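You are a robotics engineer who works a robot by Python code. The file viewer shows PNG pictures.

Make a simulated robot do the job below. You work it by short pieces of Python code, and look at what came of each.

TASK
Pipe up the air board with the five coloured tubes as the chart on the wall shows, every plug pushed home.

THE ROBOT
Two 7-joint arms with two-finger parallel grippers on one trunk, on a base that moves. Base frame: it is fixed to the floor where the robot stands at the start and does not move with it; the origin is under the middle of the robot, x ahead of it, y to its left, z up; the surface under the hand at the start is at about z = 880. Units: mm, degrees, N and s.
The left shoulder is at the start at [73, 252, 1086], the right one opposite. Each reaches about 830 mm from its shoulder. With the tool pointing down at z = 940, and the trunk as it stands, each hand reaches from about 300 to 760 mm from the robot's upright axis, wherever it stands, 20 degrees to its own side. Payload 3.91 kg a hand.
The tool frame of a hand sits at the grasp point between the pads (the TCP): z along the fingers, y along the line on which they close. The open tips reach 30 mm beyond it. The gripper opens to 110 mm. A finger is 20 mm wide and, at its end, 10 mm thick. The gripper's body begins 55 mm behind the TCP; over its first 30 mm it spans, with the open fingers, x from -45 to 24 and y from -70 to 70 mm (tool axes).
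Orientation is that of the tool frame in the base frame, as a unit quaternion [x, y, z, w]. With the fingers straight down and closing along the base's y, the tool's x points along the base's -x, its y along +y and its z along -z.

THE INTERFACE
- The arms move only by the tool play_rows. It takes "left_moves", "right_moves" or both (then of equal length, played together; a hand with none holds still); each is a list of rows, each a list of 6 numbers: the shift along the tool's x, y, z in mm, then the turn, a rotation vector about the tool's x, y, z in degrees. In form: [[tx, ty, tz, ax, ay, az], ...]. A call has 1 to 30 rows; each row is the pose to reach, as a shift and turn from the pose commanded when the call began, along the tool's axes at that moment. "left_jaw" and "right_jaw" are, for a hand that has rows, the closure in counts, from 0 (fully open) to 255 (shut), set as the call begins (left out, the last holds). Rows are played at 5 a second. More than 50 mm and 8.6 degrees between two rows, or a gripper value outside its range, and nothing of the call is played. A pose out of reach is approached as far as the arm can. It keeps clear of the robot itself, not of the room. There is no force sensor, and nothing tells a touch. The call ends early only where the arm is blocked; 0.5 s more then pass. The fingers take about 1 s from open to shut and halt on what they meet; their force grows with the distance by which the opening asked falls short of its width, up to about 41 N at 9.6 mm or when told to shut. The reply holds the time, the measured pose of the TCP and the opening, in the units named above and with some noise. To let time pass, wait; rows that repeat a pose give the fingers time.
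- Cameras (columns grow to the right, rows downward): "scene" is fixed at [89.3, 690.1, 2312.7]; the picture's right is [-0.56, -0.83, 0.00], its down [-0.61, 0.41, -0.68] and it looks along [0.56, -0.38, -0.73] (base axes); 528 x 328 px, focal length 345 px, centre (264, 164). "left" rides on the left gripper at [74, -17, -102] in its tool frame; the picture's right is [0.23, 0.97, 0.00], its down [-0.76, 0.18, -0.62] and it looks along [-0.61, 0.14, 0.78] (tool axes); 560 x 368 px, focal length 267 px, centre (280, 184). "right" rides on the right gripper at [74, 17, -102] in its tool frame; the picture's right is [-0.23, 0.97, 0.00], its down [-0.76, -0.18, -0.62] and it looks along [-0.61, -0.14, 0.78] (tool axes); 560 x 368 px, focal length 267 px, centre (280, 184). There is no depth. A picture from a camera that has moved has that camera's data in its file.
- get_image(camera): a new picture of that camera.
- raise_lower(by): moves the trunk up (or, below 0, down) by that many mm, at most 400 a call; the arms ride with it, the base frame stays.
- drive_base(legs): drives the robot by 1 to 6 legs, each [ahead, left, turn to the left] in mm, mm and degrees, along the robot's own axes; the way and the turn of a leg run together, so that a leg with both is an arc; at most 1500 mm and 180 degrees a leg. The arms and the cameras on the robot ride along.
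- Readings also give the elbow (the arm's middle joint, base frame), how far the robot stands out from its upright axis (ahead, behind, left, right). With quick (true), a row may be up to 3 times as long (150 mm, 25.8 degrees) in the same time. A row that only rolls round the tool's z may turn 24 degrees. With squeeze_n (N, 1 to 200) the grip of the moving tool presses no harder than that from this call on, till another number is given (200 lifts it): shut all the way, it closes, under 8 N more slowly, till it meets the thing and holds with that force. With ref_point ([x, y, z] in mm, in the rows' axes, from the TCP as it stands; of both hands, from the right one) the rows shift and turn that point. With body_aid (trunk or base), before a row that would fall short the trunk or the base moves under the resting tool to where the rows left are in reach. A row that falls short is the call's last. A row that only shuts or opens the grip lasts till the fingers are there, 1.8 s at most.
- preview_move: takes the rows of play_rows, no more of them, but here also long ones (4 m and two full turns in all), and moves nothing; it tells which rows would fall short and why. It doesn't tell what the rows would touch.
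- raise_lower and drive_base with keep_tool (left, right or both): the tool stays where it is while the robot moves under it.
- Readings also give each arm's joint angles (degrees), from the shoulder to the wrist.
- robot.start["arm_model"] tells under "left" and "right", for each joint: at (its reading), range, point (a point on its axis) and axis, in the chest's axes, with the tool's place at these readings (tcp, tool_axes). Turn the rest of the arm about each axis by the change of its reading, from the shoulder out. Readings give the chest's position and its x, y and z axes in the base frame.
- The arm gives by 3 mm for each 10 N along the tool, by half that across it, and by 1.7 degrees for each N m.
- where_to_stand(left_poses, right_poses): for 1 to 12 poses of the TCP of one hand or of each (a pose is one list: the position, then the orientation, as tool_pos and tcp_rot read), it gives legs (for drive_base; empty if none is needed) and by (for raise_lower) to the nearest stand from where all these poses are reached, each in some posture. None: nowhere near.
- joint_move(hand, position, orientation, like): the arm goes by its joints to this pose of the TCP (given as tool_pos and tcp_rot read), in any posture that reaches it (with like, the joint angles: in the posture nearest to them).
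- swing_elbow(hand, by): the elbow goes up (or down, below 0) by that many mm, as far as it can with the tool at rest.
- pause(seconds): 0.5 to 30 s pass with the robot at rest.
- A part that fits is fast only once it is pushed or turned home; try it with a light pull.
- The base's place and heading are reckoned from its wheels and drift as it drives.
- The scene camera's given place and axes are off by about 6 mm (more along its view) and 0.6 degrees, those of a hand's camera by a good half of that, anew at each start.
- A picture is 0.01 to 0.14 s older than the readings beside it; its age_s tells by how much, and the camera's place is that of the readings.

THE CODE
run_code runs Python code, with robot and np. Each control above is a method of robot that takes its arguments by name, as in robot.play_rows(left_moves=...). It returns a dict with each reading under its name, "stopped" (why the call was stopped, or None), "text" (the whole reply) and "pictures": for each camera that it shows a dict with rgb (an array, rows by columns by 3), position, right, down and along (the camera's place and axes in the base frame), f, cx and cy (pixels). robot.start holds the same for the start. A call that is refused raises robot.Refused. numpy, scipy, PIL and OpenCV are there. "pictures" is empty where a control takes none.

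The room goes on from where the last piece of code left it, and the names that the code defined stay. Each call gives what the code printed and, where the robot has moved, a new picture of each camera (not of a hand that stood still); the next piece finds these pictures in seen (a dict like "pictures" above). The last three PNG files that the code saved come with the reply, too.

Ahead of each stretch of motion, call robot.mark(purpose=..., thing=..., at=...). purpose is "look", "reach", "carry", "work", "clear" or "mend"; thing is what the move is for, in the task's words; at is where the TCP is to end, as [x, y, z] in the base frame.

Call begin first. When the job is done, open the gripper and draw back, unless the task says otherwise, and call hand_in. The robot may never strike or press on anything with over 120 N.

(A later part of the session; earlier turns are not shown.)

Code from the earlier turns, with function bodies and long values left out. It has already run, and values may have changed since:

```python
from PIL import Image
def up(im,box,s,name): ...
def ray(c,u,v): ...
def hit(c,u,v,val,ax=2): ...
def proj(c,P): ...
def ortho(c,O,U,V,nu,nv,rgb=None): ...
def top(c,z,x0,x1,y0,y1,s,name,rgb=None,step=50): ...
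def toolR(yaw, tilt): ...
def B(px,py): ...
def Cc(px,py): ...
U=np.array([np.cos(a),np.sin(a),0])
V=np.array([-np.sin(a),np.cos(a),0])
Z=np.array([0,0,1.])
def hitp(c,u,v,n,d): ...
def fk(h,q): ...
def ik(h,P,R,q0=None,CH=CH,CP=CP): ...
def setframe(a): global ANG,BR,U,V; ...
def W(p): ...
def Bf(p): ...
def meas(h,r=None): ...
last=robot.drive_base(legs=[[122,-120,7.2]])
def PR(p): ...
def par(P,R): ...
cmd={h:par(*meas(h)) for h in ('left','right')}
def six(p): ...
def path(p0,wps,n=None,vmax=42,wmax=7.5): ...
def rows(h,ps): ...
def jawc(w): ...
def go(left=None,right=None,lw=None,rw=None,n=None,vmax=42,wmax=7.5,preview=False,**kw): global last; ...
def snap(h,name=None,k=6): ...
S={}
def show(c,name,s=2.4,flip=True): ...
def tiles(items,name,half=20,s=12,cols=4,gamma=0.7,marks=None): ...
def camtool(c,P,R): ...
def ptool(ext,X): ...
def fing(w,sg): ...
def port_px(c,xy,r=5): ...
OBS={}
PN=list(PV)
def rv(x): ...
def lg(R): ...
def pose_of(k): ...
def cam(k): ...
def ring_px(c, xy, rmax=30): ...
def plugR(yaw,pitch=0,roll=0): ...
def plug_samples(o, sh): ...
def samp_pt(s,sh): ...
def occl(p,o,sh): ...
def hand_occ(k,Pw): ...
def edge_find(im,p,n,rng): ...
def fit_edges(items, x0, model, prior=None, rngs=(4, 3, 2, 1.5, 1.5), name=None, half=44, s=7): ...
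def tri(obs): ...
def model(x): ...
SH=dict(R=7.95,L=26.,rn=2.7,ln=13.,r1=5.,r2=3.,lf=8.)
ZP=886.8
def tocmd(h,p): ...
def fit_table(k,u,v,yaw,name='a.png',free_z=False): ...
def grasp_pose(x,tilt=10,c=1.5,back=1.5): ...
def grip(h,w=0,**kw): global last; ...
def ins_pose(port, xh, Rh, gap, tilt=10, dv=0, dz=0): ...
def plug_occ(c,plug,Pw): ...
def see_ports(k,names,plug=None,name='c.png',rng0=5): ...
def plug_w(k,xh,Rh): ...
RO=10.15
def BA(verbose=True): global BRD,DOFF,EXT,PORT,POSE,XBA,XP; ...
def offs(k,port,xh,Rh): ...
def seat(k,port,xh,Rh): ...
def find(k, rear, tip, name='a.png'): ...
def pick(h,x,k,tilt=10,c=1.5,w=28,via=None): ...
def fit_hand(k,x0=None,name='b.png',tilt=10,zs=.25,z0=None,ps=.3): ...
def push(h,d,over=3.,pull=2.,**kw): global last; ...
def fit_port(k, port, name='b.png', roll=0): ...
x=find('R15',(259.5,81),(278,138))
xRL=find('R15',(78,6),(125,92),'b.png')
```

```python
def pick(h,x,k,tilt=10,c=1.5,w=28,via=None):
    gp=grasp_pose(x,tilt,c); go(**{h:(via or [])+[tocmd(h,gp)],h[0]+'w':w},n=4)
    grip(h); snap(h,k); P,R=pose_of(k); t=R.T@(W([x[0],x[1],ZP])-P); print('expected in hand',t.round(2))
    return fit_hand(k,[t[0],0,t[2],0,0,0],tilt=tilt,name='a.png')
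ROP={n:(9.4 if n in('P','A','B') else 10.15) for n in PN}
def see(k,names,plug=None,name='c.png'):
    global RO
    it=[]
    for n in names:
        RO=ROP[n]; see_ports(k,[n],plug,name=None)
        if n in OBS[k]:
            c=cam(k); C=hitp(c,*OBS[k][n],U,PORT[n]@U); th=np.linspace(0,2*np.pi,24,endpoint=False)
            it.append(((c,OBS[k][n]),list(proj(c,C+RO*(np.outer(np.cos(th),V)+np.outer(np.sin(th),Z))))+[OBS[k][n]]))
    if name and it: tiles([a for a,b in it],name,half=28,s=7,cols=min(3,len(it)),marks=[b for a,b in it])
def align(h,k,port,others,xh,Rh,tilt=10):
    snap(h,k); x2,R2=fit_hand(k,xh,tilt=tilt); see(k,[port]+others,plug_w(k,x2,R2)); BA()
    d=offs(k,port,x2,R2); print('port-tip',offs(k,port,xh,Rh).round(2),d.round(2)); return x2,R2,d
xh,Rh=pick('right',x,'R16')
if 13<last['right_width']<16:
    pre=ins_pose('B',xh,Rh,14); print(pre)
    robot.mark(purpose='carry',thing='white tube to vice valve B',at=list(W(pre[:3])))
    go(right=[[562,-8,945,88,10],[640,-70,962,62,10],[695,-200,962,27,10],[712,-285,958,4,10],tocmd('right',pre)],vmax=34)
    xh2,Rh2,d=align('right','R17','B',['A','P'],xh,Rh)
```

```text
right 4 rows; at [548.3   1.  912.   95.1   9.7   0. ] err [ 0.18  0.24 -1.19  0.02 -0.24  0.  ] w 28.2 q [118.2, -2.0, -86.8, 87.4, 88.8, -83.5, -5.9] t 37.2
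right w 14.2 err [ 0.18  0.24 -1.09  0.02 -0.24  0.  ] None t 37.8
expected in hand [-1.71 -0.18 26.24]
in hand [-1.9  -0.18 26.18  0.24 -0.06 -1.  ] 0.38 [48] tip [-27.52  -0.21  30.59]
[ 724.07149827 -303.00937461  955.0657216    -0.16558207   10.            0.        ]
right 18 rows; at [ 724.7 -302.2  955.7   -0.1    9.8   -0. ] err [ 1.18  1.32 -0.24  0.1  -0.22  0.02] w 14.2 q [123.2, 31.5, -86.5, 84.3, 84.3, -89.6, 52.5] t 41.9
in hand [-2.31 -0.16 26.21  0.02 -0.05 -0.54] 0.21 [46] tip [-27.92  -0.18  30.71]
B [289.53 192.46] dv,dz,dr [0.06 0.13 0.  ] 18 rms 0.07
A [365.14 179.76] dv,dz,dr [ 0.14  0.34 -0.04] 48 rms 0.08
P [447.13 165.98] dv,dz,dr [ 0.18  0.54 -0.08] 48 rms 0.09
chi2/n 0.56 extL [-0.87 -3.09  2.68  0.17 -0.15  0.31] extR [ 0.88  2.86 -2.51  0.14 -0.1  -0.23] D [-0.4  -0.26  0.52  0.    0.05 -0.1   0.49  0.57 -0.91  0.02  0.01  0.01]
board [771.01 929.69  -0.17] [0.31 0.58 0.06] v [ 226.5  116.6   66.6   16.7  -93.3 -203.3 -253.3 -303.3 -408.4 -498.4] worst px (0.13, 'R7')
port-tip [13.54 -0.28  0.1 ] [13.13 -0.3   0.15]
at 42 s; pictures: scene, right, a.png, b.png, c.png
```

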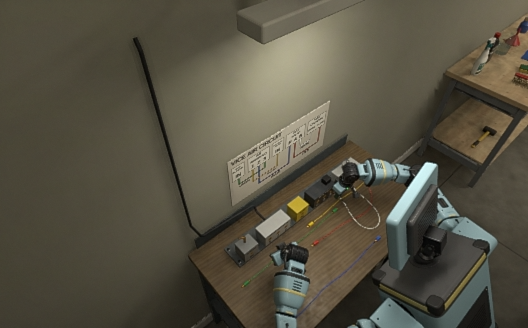

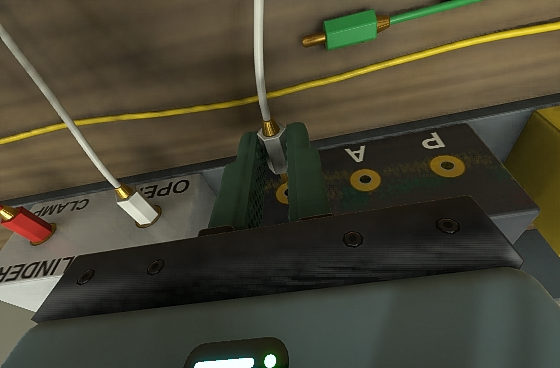

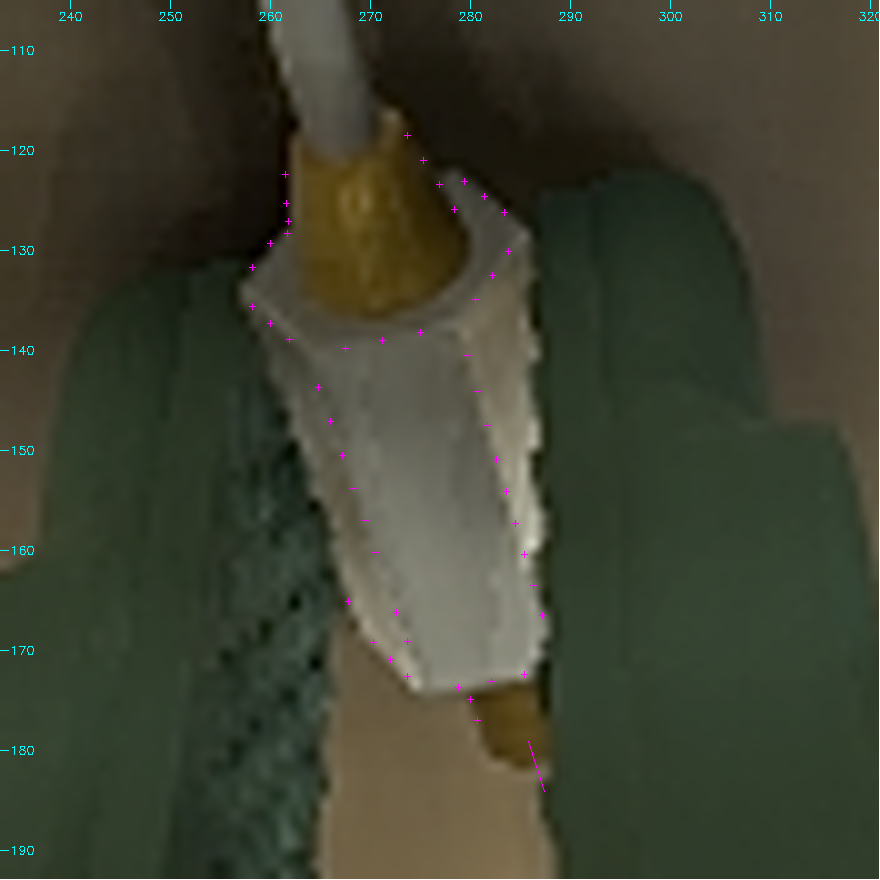

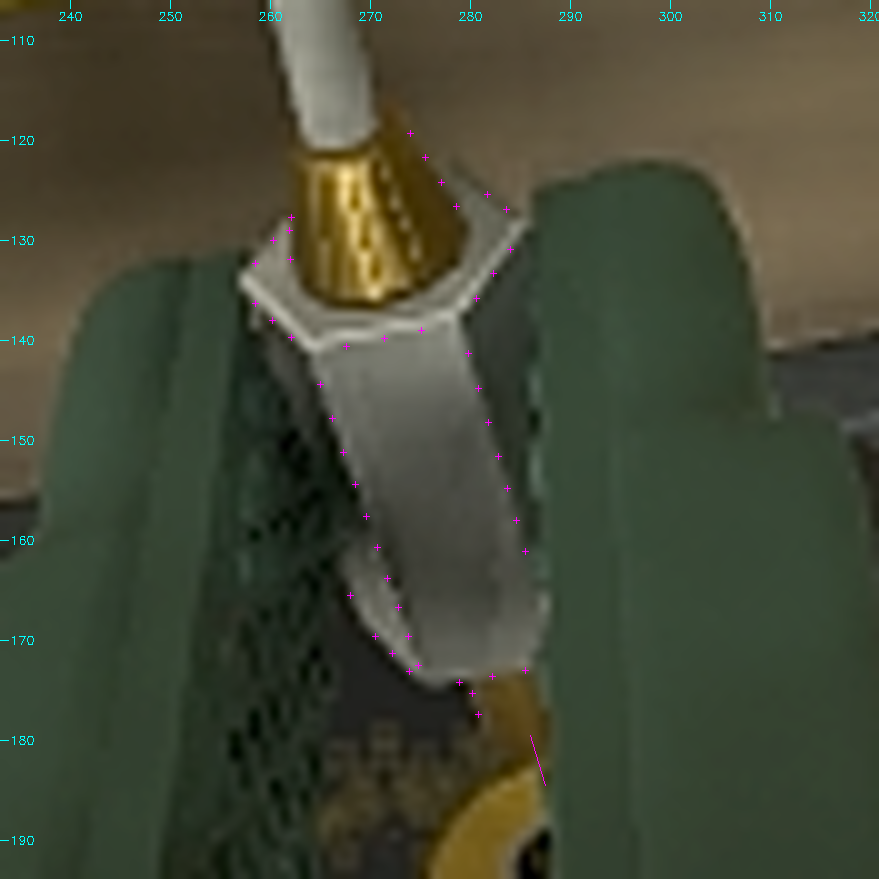

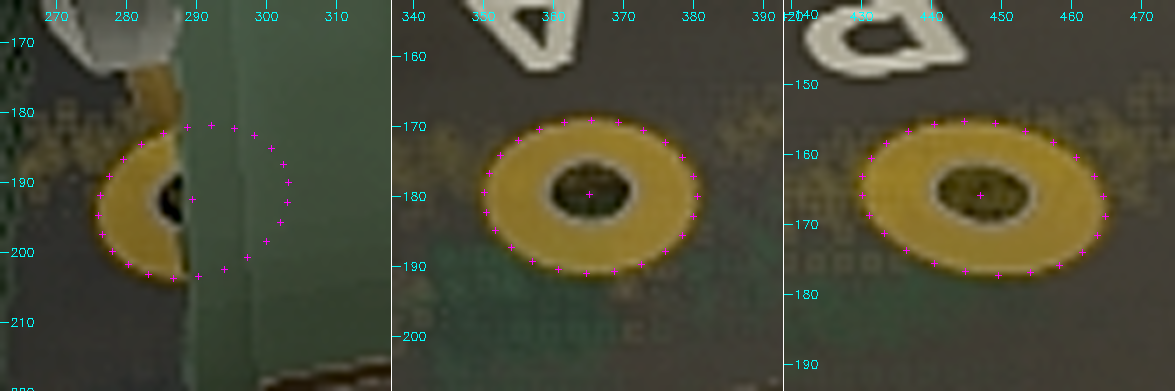

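```python
def home(h,k,port,others,d,xh,Rh,thing,w=32):
    a=cmd[h].copy(); robot.mark(purpose='work',thing=thing+' into port '+port,at=list(W(a[:3]+[d[0]+13,d[1],d[2]])))
    push(h,d,over=3.3)
    snap(h,k+'p')['contact']=True
    x2,R2=fit_hand(k+'p',xh,name=None)
    see(k+'p',others,name=None); BA(False); g=seat(k+'p',port,x2,R2); print('seat gap under pull',g.round(2))
    if abs(g[0]+g[2])<.9 and abs(g[0])<1.5 and not last['stopped']:
        robot.mark(purpose='clear',thing=thing+' in port '+port,at=list(W(cmd[h][:3]+[-12,0,35])))
        grip(h,w); snap(h,k+'o'); see(k+'o',others,name=None); BA(False)
        print('spring-back px',[(OBS[k+'o'][n]-OBS[k+'p'][n]).round(2) for n in others if n in OBS[k+'o'] and n in OBS[k+'p']])
        fit_port(k+'o',port,name=None)
        tiles([(S[k+'p'],(280,160)),(S[k+'o'],(280,160))],'a.png',half=50,s=7,cols=2,gamma=.6)
    else:
        print('NOT released'); tiles([(S[k+'p'],(280,160))],'a.png',half=50,s=9,cols=1,gamma=.6)
home('right','R18','B',['A','P'],d+[.2,.2,0],xh2,Rh2,'white plug')
snap('scene','S5'); top(S['S5'],886,380,900,-650,550,1.1,'b.png')
```

```text
right at [ 750.6 -302.9  954.8   -0.1   10.3   -0.1] err [ 2.67  0.85 -1.3   0.09  0.35 -0.02] w 14.2 None t 44.4
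in hand [-2.1  -0.08 26.15 -0.05 -0.09 -0.21] 0.18 [47] tip [-27.71  -0.12  30.68]
A [366.41 150.26] dv,dz,dr [ 0.24  0.24 -0.09] 48 rms 0.09
P [458.94 133.2 ] dv,dz,dr [ 0.09  0.28 -0.11] 48 rms 0.11
seat gap under pull [ 0.25 -0.06  0.24]
right w 32.4 err [ 1.06  2.47 -1.7   0.    0.02  0.24] None t 44.9
A [364.17 152.58] dv,dz,dr [-0.3  -0.21 -0.06] 46 rms 0.09
P [455.3  135.48] dv,dz,dr [-0.39 -0.27 -0.09] 48 rms 0.12
spring-back px [array([-2.25,  2.32]), array([-3.64,  2.27])]
B gap,dv,dz,pitch,yaw,roll [ 0.55  0.29  0.   -0.09  0.06  0.15] 0.32 [71]
at 45 s; pictures: scene, right, a.png, b.png
```

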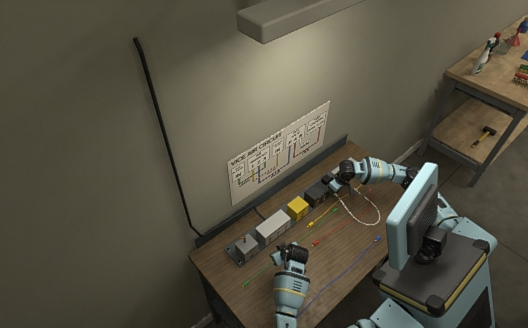

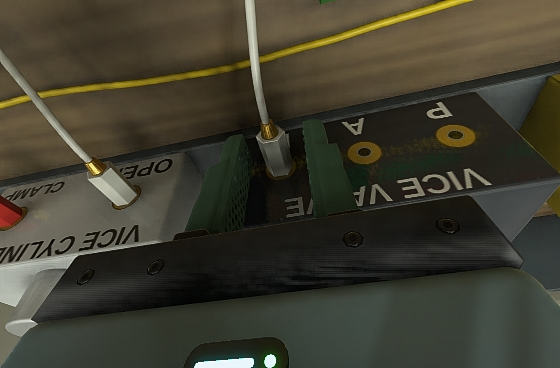

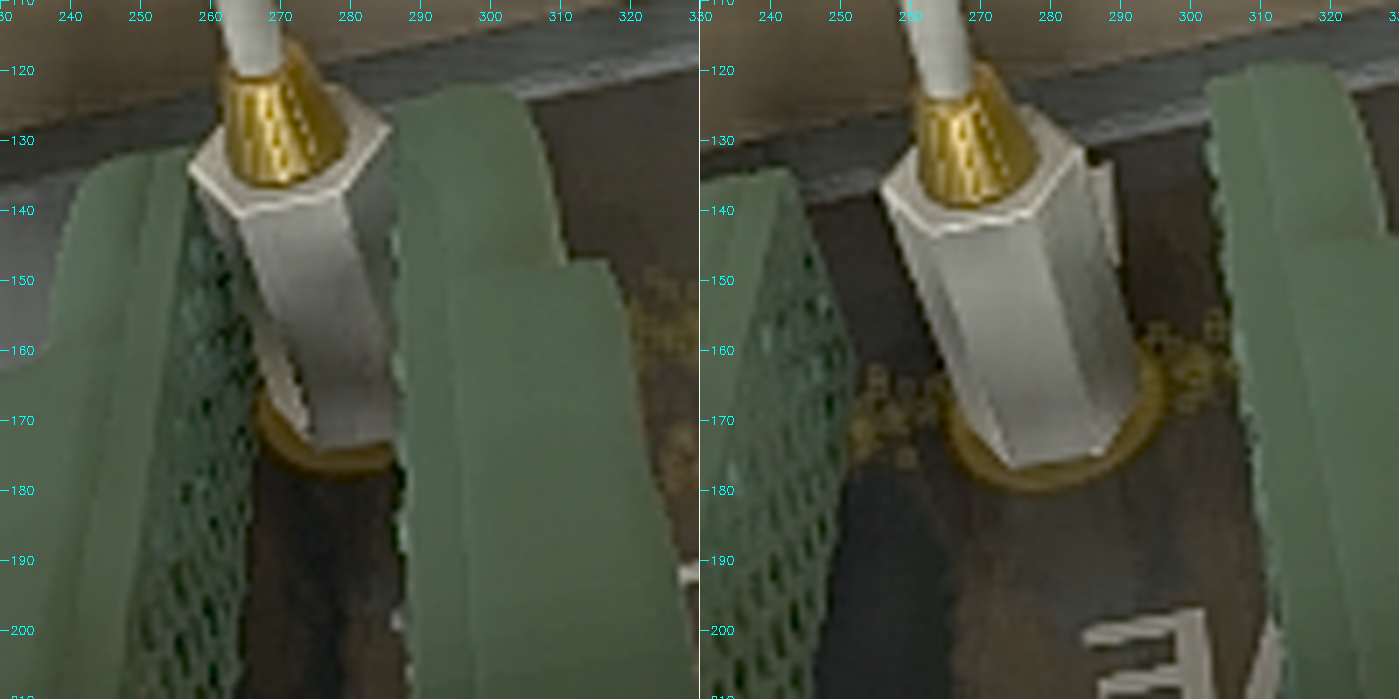

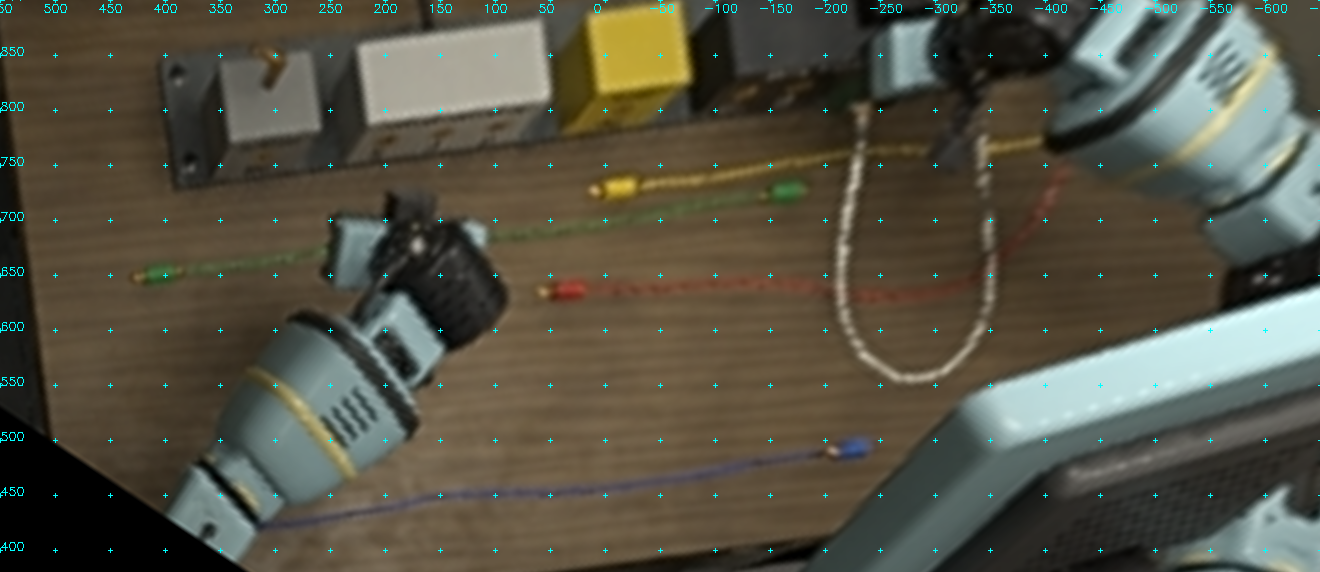

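```python
xGL=find('L2',(486,54),(551,61),'c.png')
hl=grasp_pose(xGL); hl[2]=955; hr=grasp_pose(xRL); hr[2]=955
robot.mark(purpose='reach',thing='red tube loose plug and green tube left plug',at=list(W(hr[:3])))
go(right=[[735,-300,990,2,10],[680,-170,995,45,10],tocmd('right',hr)],left=[[685,260,1000,45,20],tocmd('left',hl)],lw=32)
snap('right','R19'); snap('left','L3'); show(S['R19'],'a.png'); show(S['L3'],'b.png')
```

```text
length 45.5
plug [697.95 320.93  89.35 886.8   -9.43] 0.83 [66]
left 18 rows; at [697.  314.3 954.5  89.3  10.3  -0.3] err [-0.81 -0.9  -0.03 -0.16  0.31 -0.29] w 31.6 q [114.0, 53.5, -71.7, 78.5, 73.8, -105.9, 110.8] t 49.0
right 18 rows; at [633.1 -51.  955.1  84.5  10.1   0. ] err [ 1.16  1.28 -0.68  0.28  0.1   0.03] w 32.4 q [121.5, 3.5, -83.4, 78.0, 91.8, -87.0, -9.9] t 49.0
at 49 s; pictures: scene, right, left, c.png, a.png, b.png
```

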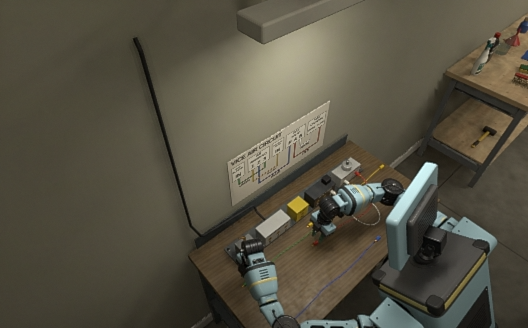

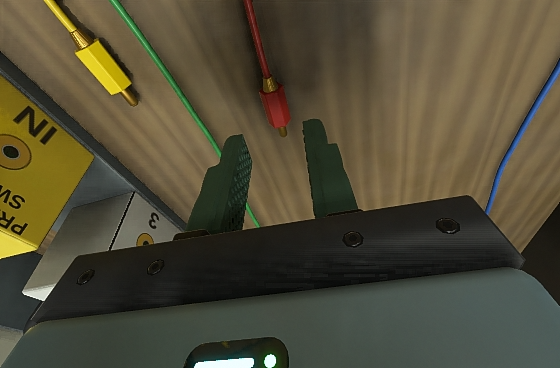

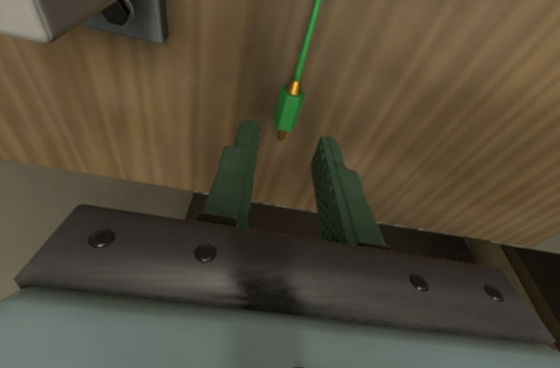

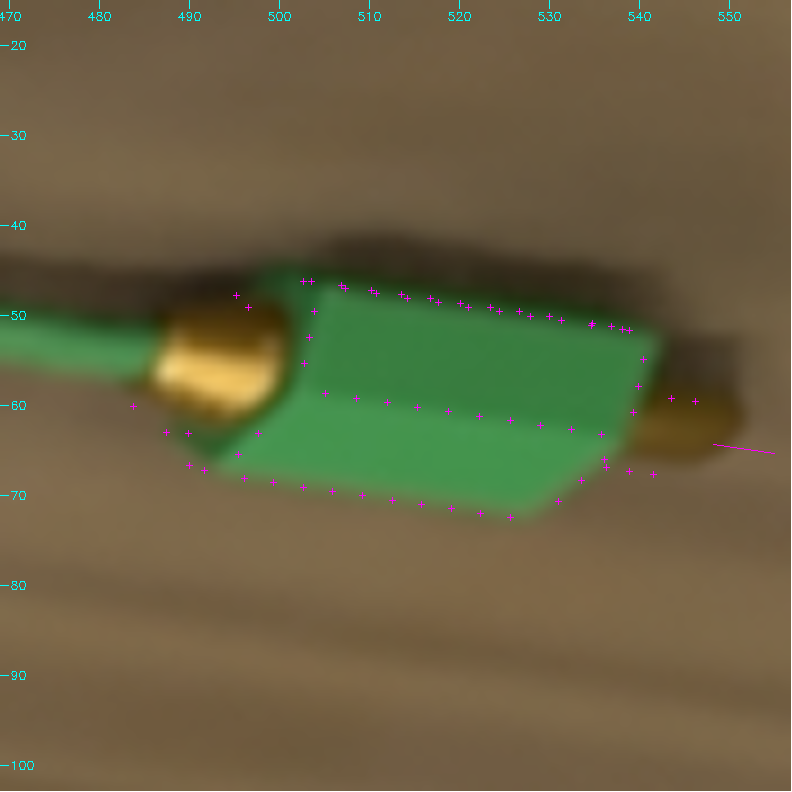

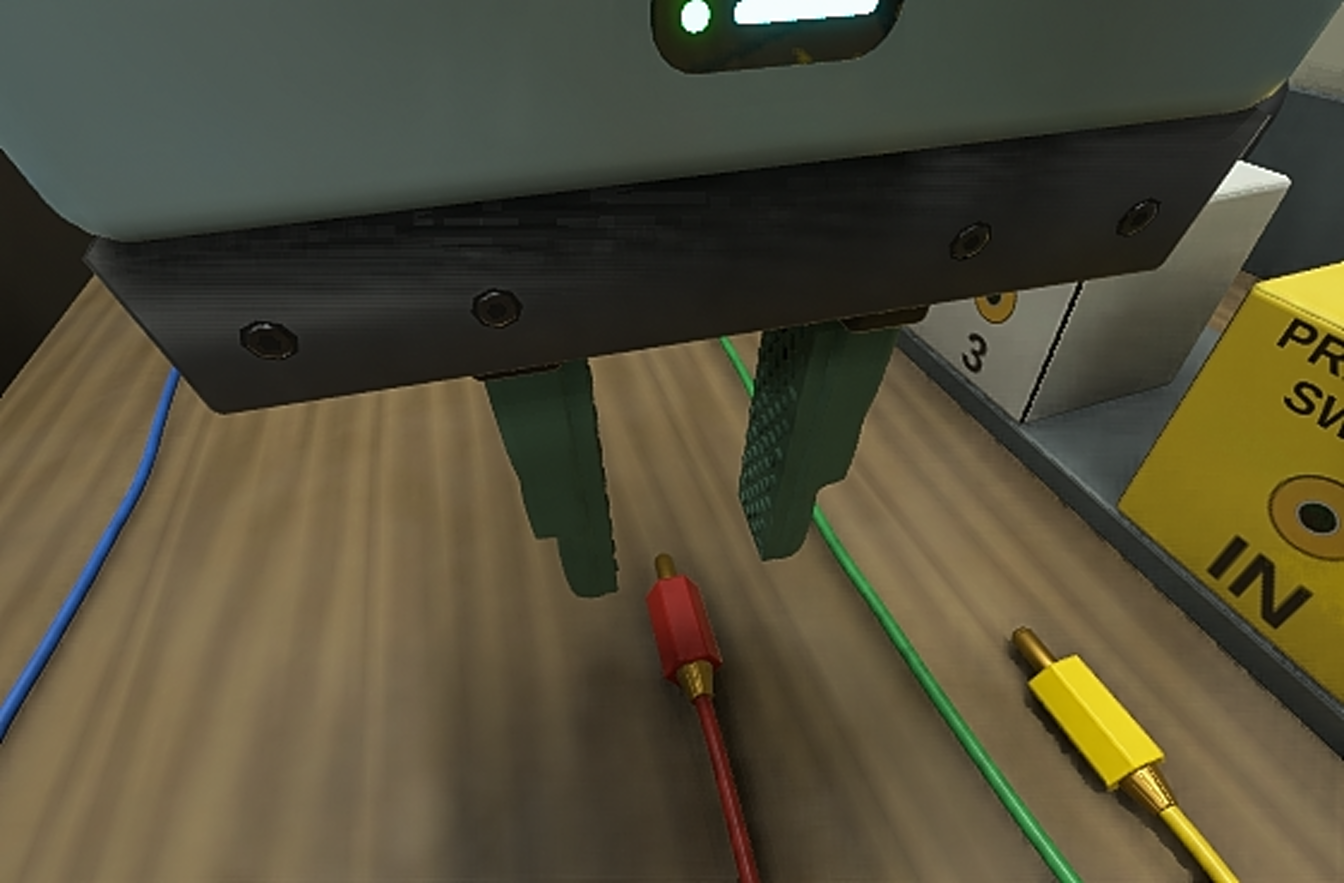

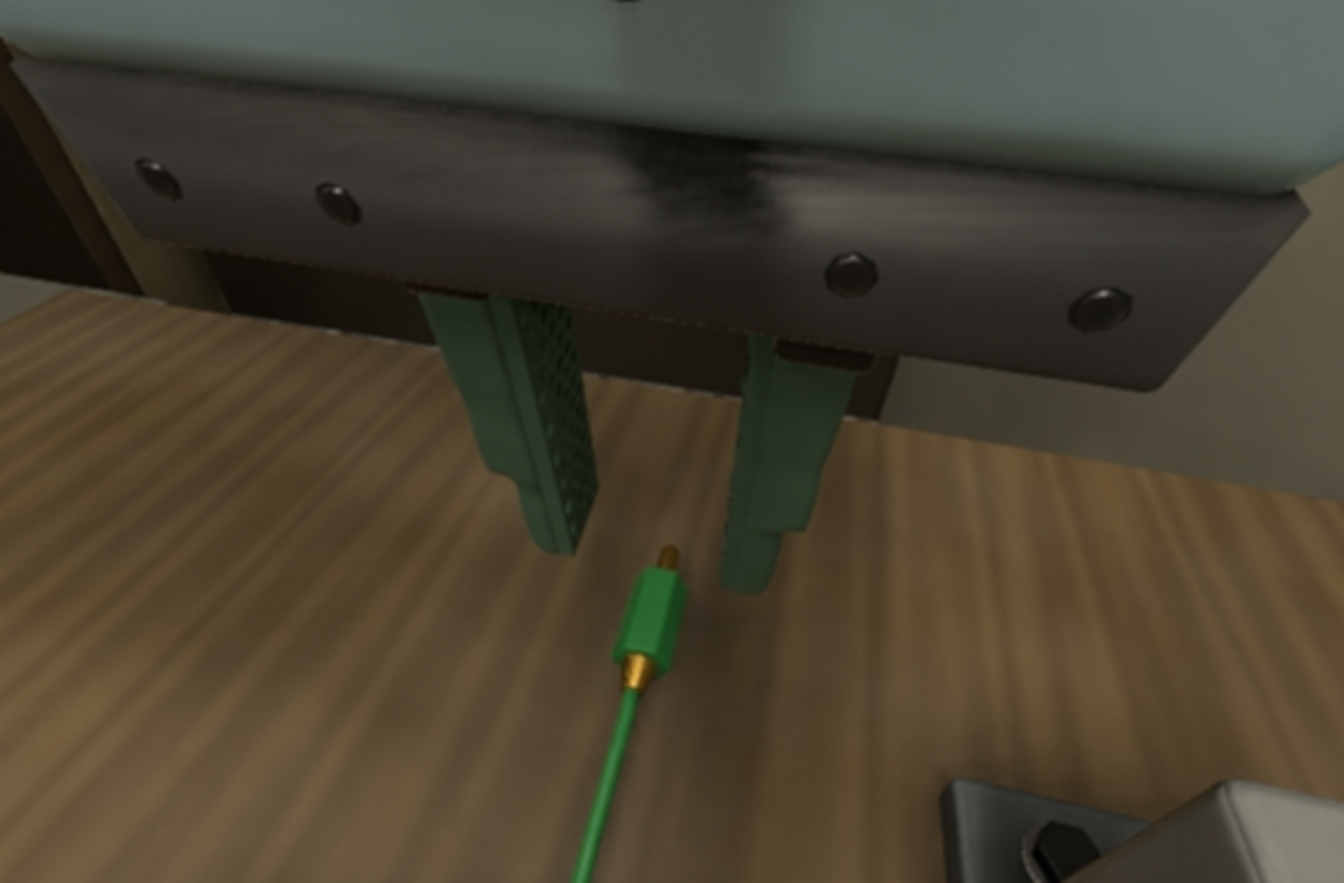

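```python
BA(False)
xr=find('R19',(267.5,78),(284,137),None); xl=find('L3',(297,81),(281,140),'c.png'); xYL=find('R19',(74,31),(136,106),None)
print('green stem tip by two views',tri([('L2',(551.3,61.5)),('L3',(281,140))]))
go(right=[tocmd('right',grasp_pose(xr))],left=[tocmd('left',grasp_pose(xl))],lw=28,rw=28,n=4)
last=robot.play_rows(left_moves=[[0]*6],right_moves=[[0]*6],left_jaw=255,right_jaw=255); print(last['left_width'],last['right_width'])
HOLD={}
for h,k,x,nm in (('right','R20',xr,'a.png'),('left','L4',xl,'b.png')):
    snap(h,k); P,R=pose_of(k); t=R.T@(W([x[0],x[1],ZP])-P); print('expected',t.round(2))
    HOLD[h]=fit_hand(k,[t[0],0,t[2],0,0,0],name=nm)
```

```text
length 47.3
plug [632.66 -45.74  85.16 886.79   0.13] 0.43 [72]
length 46.4
plug [696.94 321.39  89.81 886.8   -0.29] 0.38 [72]
length 47.5
plug [ 718.74 -103.2    89.16  886.8    -3.38] 0.24 [76]
green stem tip by two views [696.36118116 348.0056725  886.0676093 ]
left 4 rows; at [695.2 315.1 914.   89.6  10.2  -0.3] err [-1.88 -0.71  1.93 -0.28  0.27 -0.31] w 27.6 q [109.2, 54.2, -72.0, 79.5, 72.4, -101.5, 112.1] t 50.3
right 4 rows; at [631.9 -52.2 912.2  85.   10.1   0.1] err [ 0.3   0.28 -1.14 -0.13  0.1   0.14] w 28.3 q [117.4, 4.0, -85.5, 79.1, 88.3, -83.9, -10.2] t 50.3
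14.5 14.5
expected [-1.75 -0.06 26.27]
in hand [-1.38  0.03 26.19  0.05 -0.18 -0.88] 0.57 [56] tip [-26.99  -0.05  30.68]
expected [-1.46 -0.76 27.03]
in hand [-1.72  0.12 26.99 -0.02 -0.12  0.32] 0.53 [53] tip [-27.32   0.07  31.52]
at 51 s; pictures: scene, right, left, c.png, a.png, b.png
```

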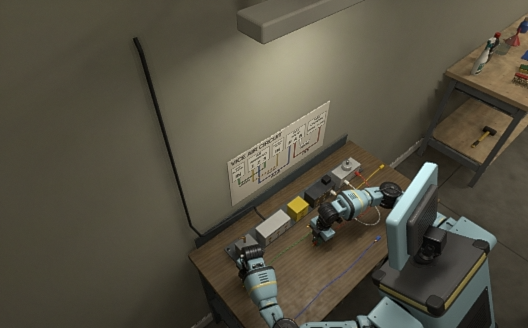

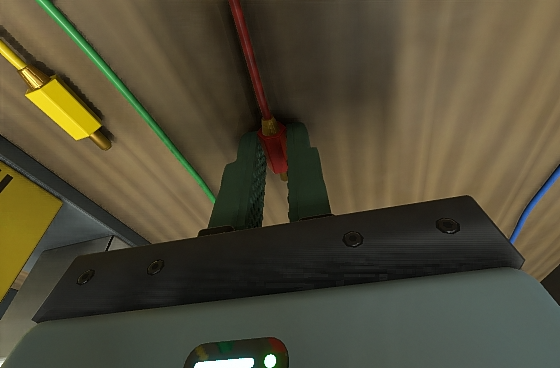

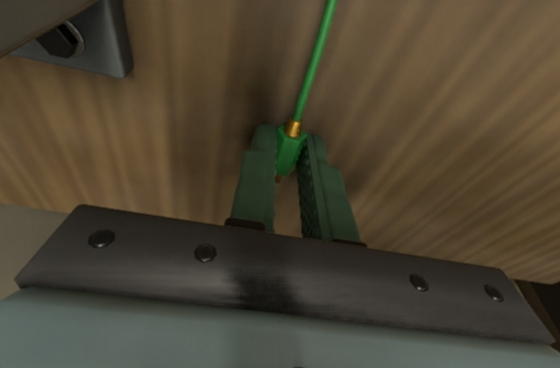

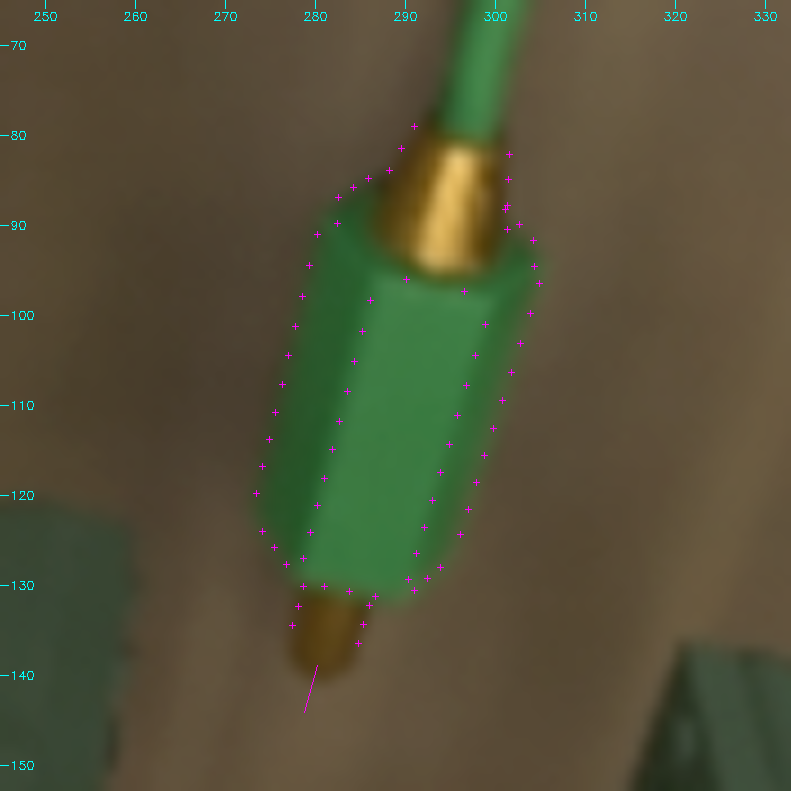

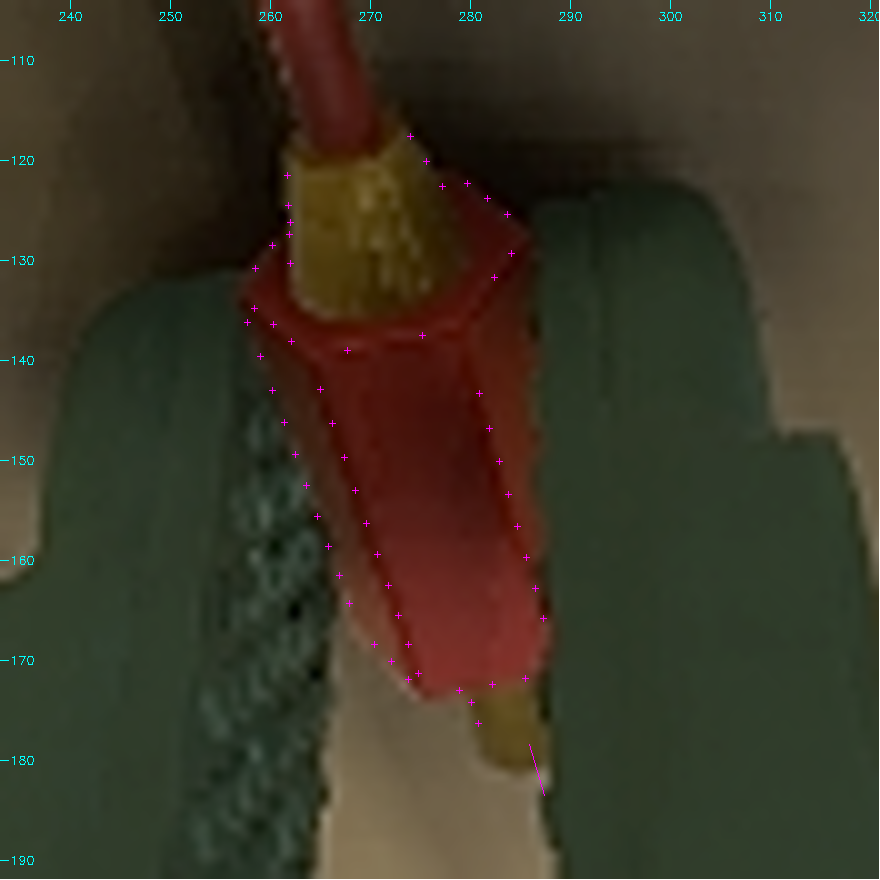

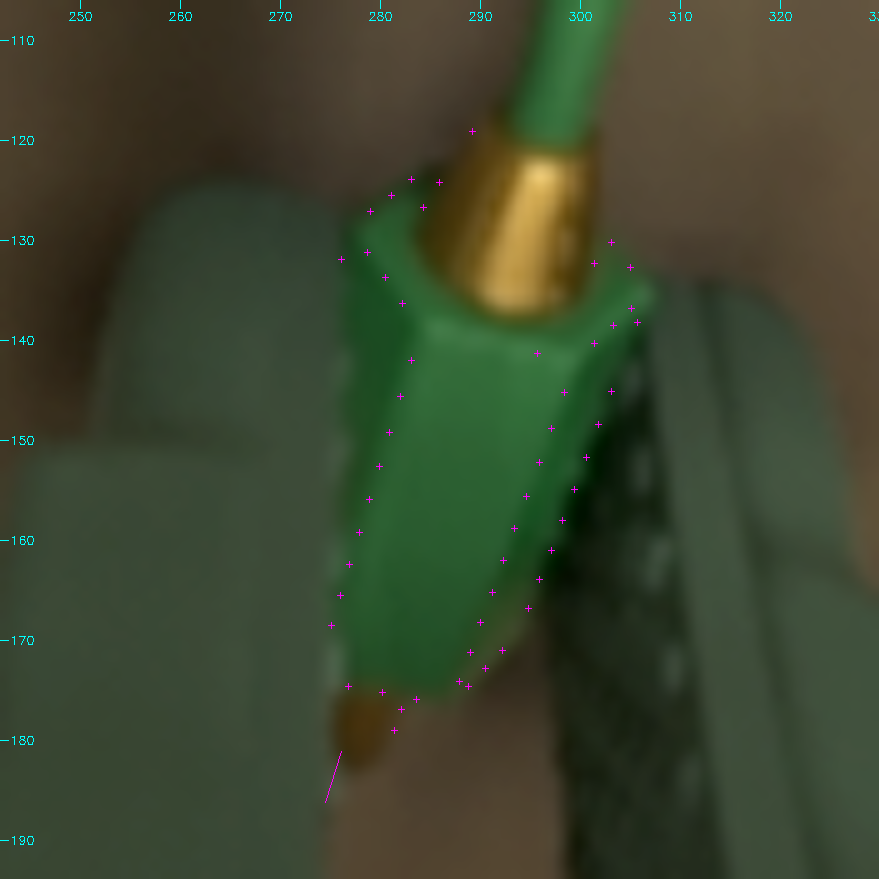

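```python
pl=ins_pose('BL',*HOLD['left'],14); pr=ins_pose('A',*HOLD['right'],14)
robot.mark(purpose='carry',thing='green tube to chip blaster IN, red tube to vice valve A',at=list(W(pl[:3])))
go(left=[[696,322,945,82,10],[690,338,960,48,10],[692,305,960,14,10],[712,243,957,2,10],tocmd('left',pl)],
   right=[[642,-58,945,78,10],[680,-115,960,52,10],[700,-190,960,22,10],[712,-240,958,4,10],tocmd('right',pr)],vmax=34)
xr2,Rr2,dr=align('right','R21','A',['P'],*HOLD['right'])
xl2,Rl2,dl=align('left','L5','BL',['M1','M2'],*HOLD['left'])
snap('scene','S6'); top(S['S6'],886,380,900,-650,550,1.1,'a.png')
```

```text
left 17 rows; at [724.3 227.3 955.8   0.2  10.1   0.3] err [-1.66  0.18  0.33  0.28  0.16  0.31] w 14.5 q [114.1, 50.5, -71.9, 84.2, 79.0, -94.4, 31.9] t 54.7
right 17 rows; at [ 723.7 -253.3  955.4    0.    10.    -0.1] err [-0.51  0.44 -0.68  0.24 -0.01 -0.02] w 14.5 q [124.1, 25.1, -87.1, 82.0, 84.5, -89.4, 56.7] t 54.7
in hand [-1.56 -0.16 26.16  0.06 -0.28 -0.84] 0.38 [52] tip [-27.17  -0.29  30.65]
A [290.14 191.87] dv,dz,dr [-0.16 -0.48  0.  ] 17 rms 0.06
P [364.83 179.17] dv,dz,dr [-0.38 -0.44 -0.08] 48 rms 0.08
chi2/n 0.55 extL [-0.85 -3.1   2.69  0.17 -0.14  0.3 ] extR [ 0.92  2.85 -2.5   0.14 -0.1  -0.23] D [-0.81 -0.52  0.51  0.04  0.02 -0.05  0.53  0.65 -0.92  0.04  0.02  0.03]
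board [771.   929.62  -0.16] [0.29 0.58 0.06] v [ 226.6  116.6   66.6   16.7  -93.3 -203.3 -253.2 -303.3 -408.3 -498.4] worst px (0.13, 'R7')
port-tip [14.51 -0.15 -0.56] [14.33  0.09 -0.63]
in hand [-1.72  0.08 27.   -0.11  0.14 -0.33] 0.54 [45] tip [-27.32   0.14  31.57]
BL [269.7  197.26] dv,dz,dr [-0.6   1.81  0.  ] 16 rms 0.05
M1 [ 91.68 166.53] dv,dz,dr [ 0.3   1.72 -0.05] 48 rms 0.09
chi2/n 0.57 extL [-0.74 -3.08  2.83  0.17 -0.17  0.32] extR [ 1.02  2.9  -2.36  0.14 -0.13 -0.2 ] D [-0.9  -0.45  0.2   0.07  0.01  0.    0.53  0.66 -0.92  0.04  0.02  0.02]
board [771.14 929.55  -0.2 ] [0.27 0.56 0.05] v [ 226.6  116.6   66.6   16.6  -93.3 -203.3 -253.2 -303.3 -408.3 -498.4] worst px (0.14, 'R7')
port-tip [15.94 -0.9   0.55] [15.94 -0.97  0.6 ]
at 55 s; pictures: scene, right, left, b.png, c.png, a.png
```

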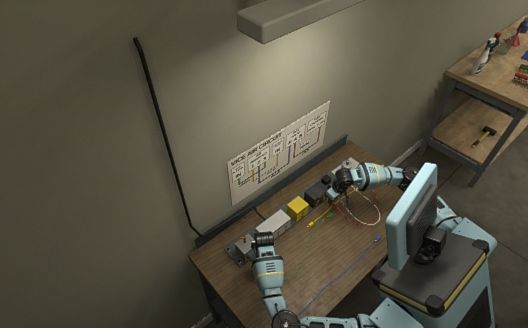

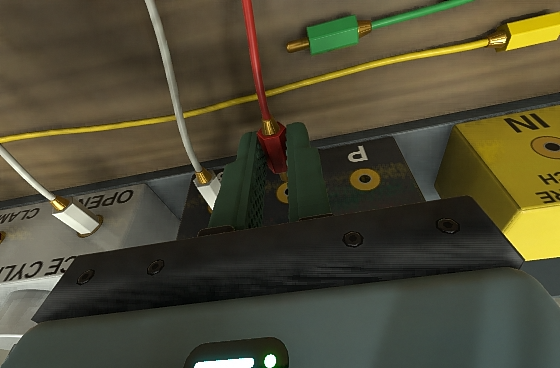

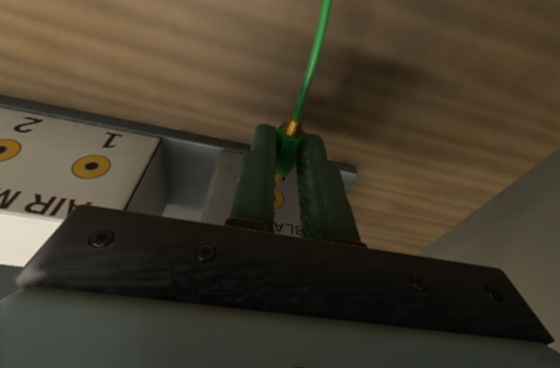

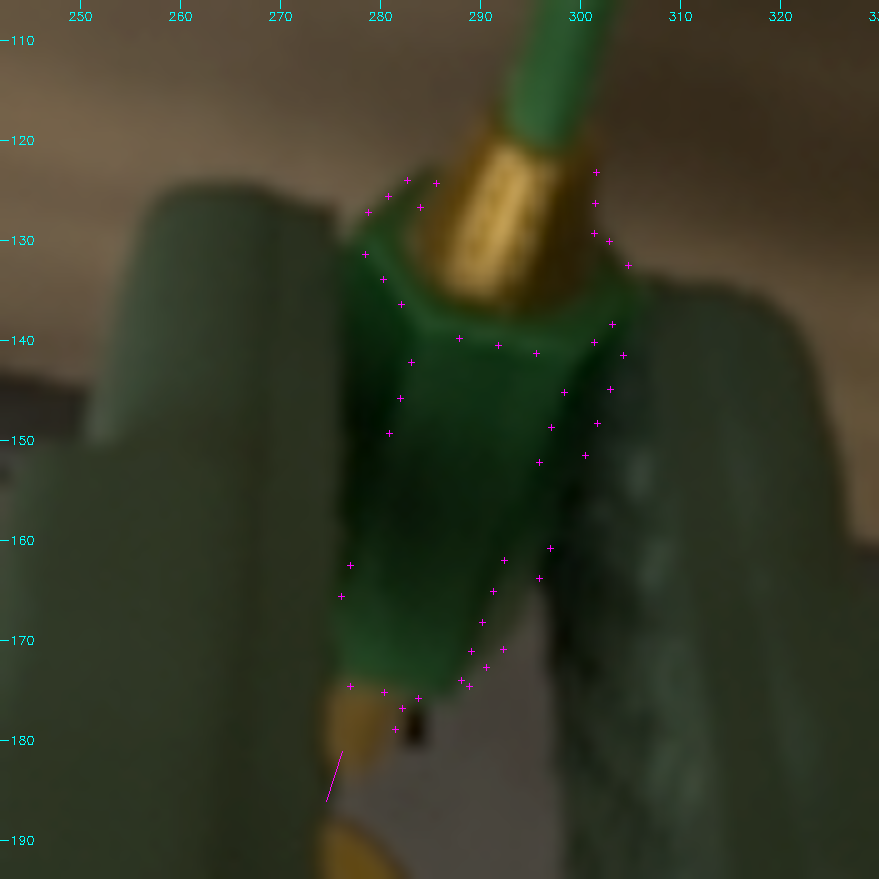

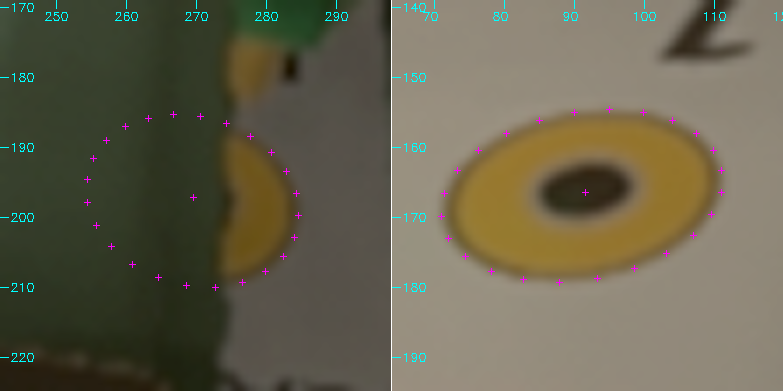

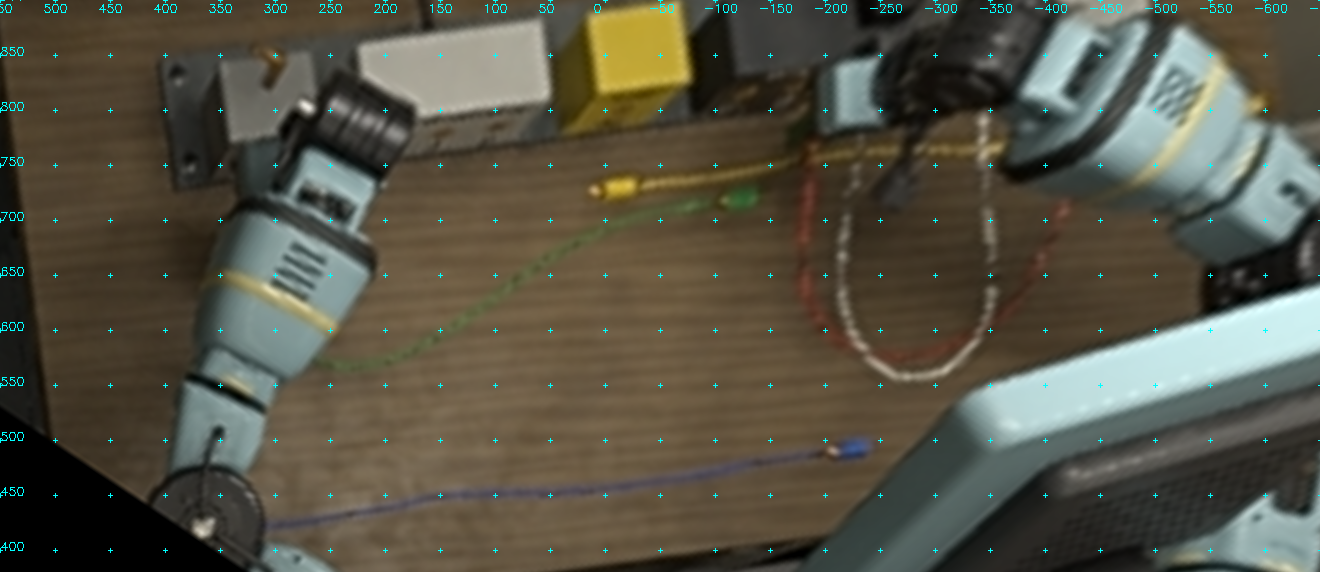

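```python
dr=offs('R21','A',xr2,Rr2); print(dr)
home('right','R22','A',['P'],dr+[0,.2,.1],xr2,Rr2,'red plug')
Image.open('a.png').save('b.png')
snap('left','L5b'); see('L5b',['M1'],name=None); print('left moved px',OBS['L5b']['M1']-OBS['L5']['M1']); del S['L5b'],OBS['L5b']
home('left','L6','BL',['M1','M2'],dl+[0,-.2,-.3],xl2,Rl2,'green plug')
```

```text
[14.34643555  0.07428472 -0.73999262]
right at [ 751.5 -253.2  953.9   -0.2   10.1   -0. ] err [ 1.98  0.36 -1.54  0.01  0.11 -0.  ] w 14.5 None t 57.0
in hand [-1.34 -0.12 26.08  0.01 -0.19 -0.53] 0.47 [54] tip [-26.95  -0.21  30.59]
P [366.41 149.31] dv,dz,dr [-0.08 -0.78 -0.06] 48 rms 0.1
seat gap under pull [-0.31 -0.02  0.98]
right w 32.3 err [ 0.55  0.24 -1.24  0.12  0.33 -0.03] None t 57.7
P [365.33 152.59] dv,dz,dr [-0.73  0.78 -0.12] 48 rms 0.11
spring-back px [array([-1.08,  3.28])]
A gap,dv,dz,pitch,yaw,roll [ 0.46  0.12  0.   -0.46 -0.49 -0.38] 0.31 [70]
M1 [ 91.5  166.76] dv,dz,dr [-0.49  0.49  0.06] 48 rms 0.1
left moved px [-0.17821538  0.23272955]
left at [753.6 225.8 956.5   0.1  10.1   0.4] err [ 0.75 -0.04  0.73  0.17  0.17  0.43] w 14.5 None t 60.1
in hand [-1.66  0.13 26.89  0.09  0.21  1.54] 0.59 [41] tip [-27.27   0.23  31.36]
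M1 [ 76.41 128.49] dv,dz,dr [-0.3   1.24 -0.02] 48 rms 0.09
seat gap under pull [-0.26 -0.32 -0.08]
left w 32.2 err [-0.47 -0.09  0.33  0.17  0.17  0.43] None t 60.7
M1 [ 81.83 130.1 ] dv,dz,dr [ 0.91 -0.16  0.02] 48 rms 0.11
spring-back px [array([5.42, 1.61])]
BL gap,dv,dz,pitch,yaw,roll [0.13 0.27 0.   0.96 0.66 2.33] 0.57 [42]
at 61 s; pictures: scene, right, left, b.png, a.png
```

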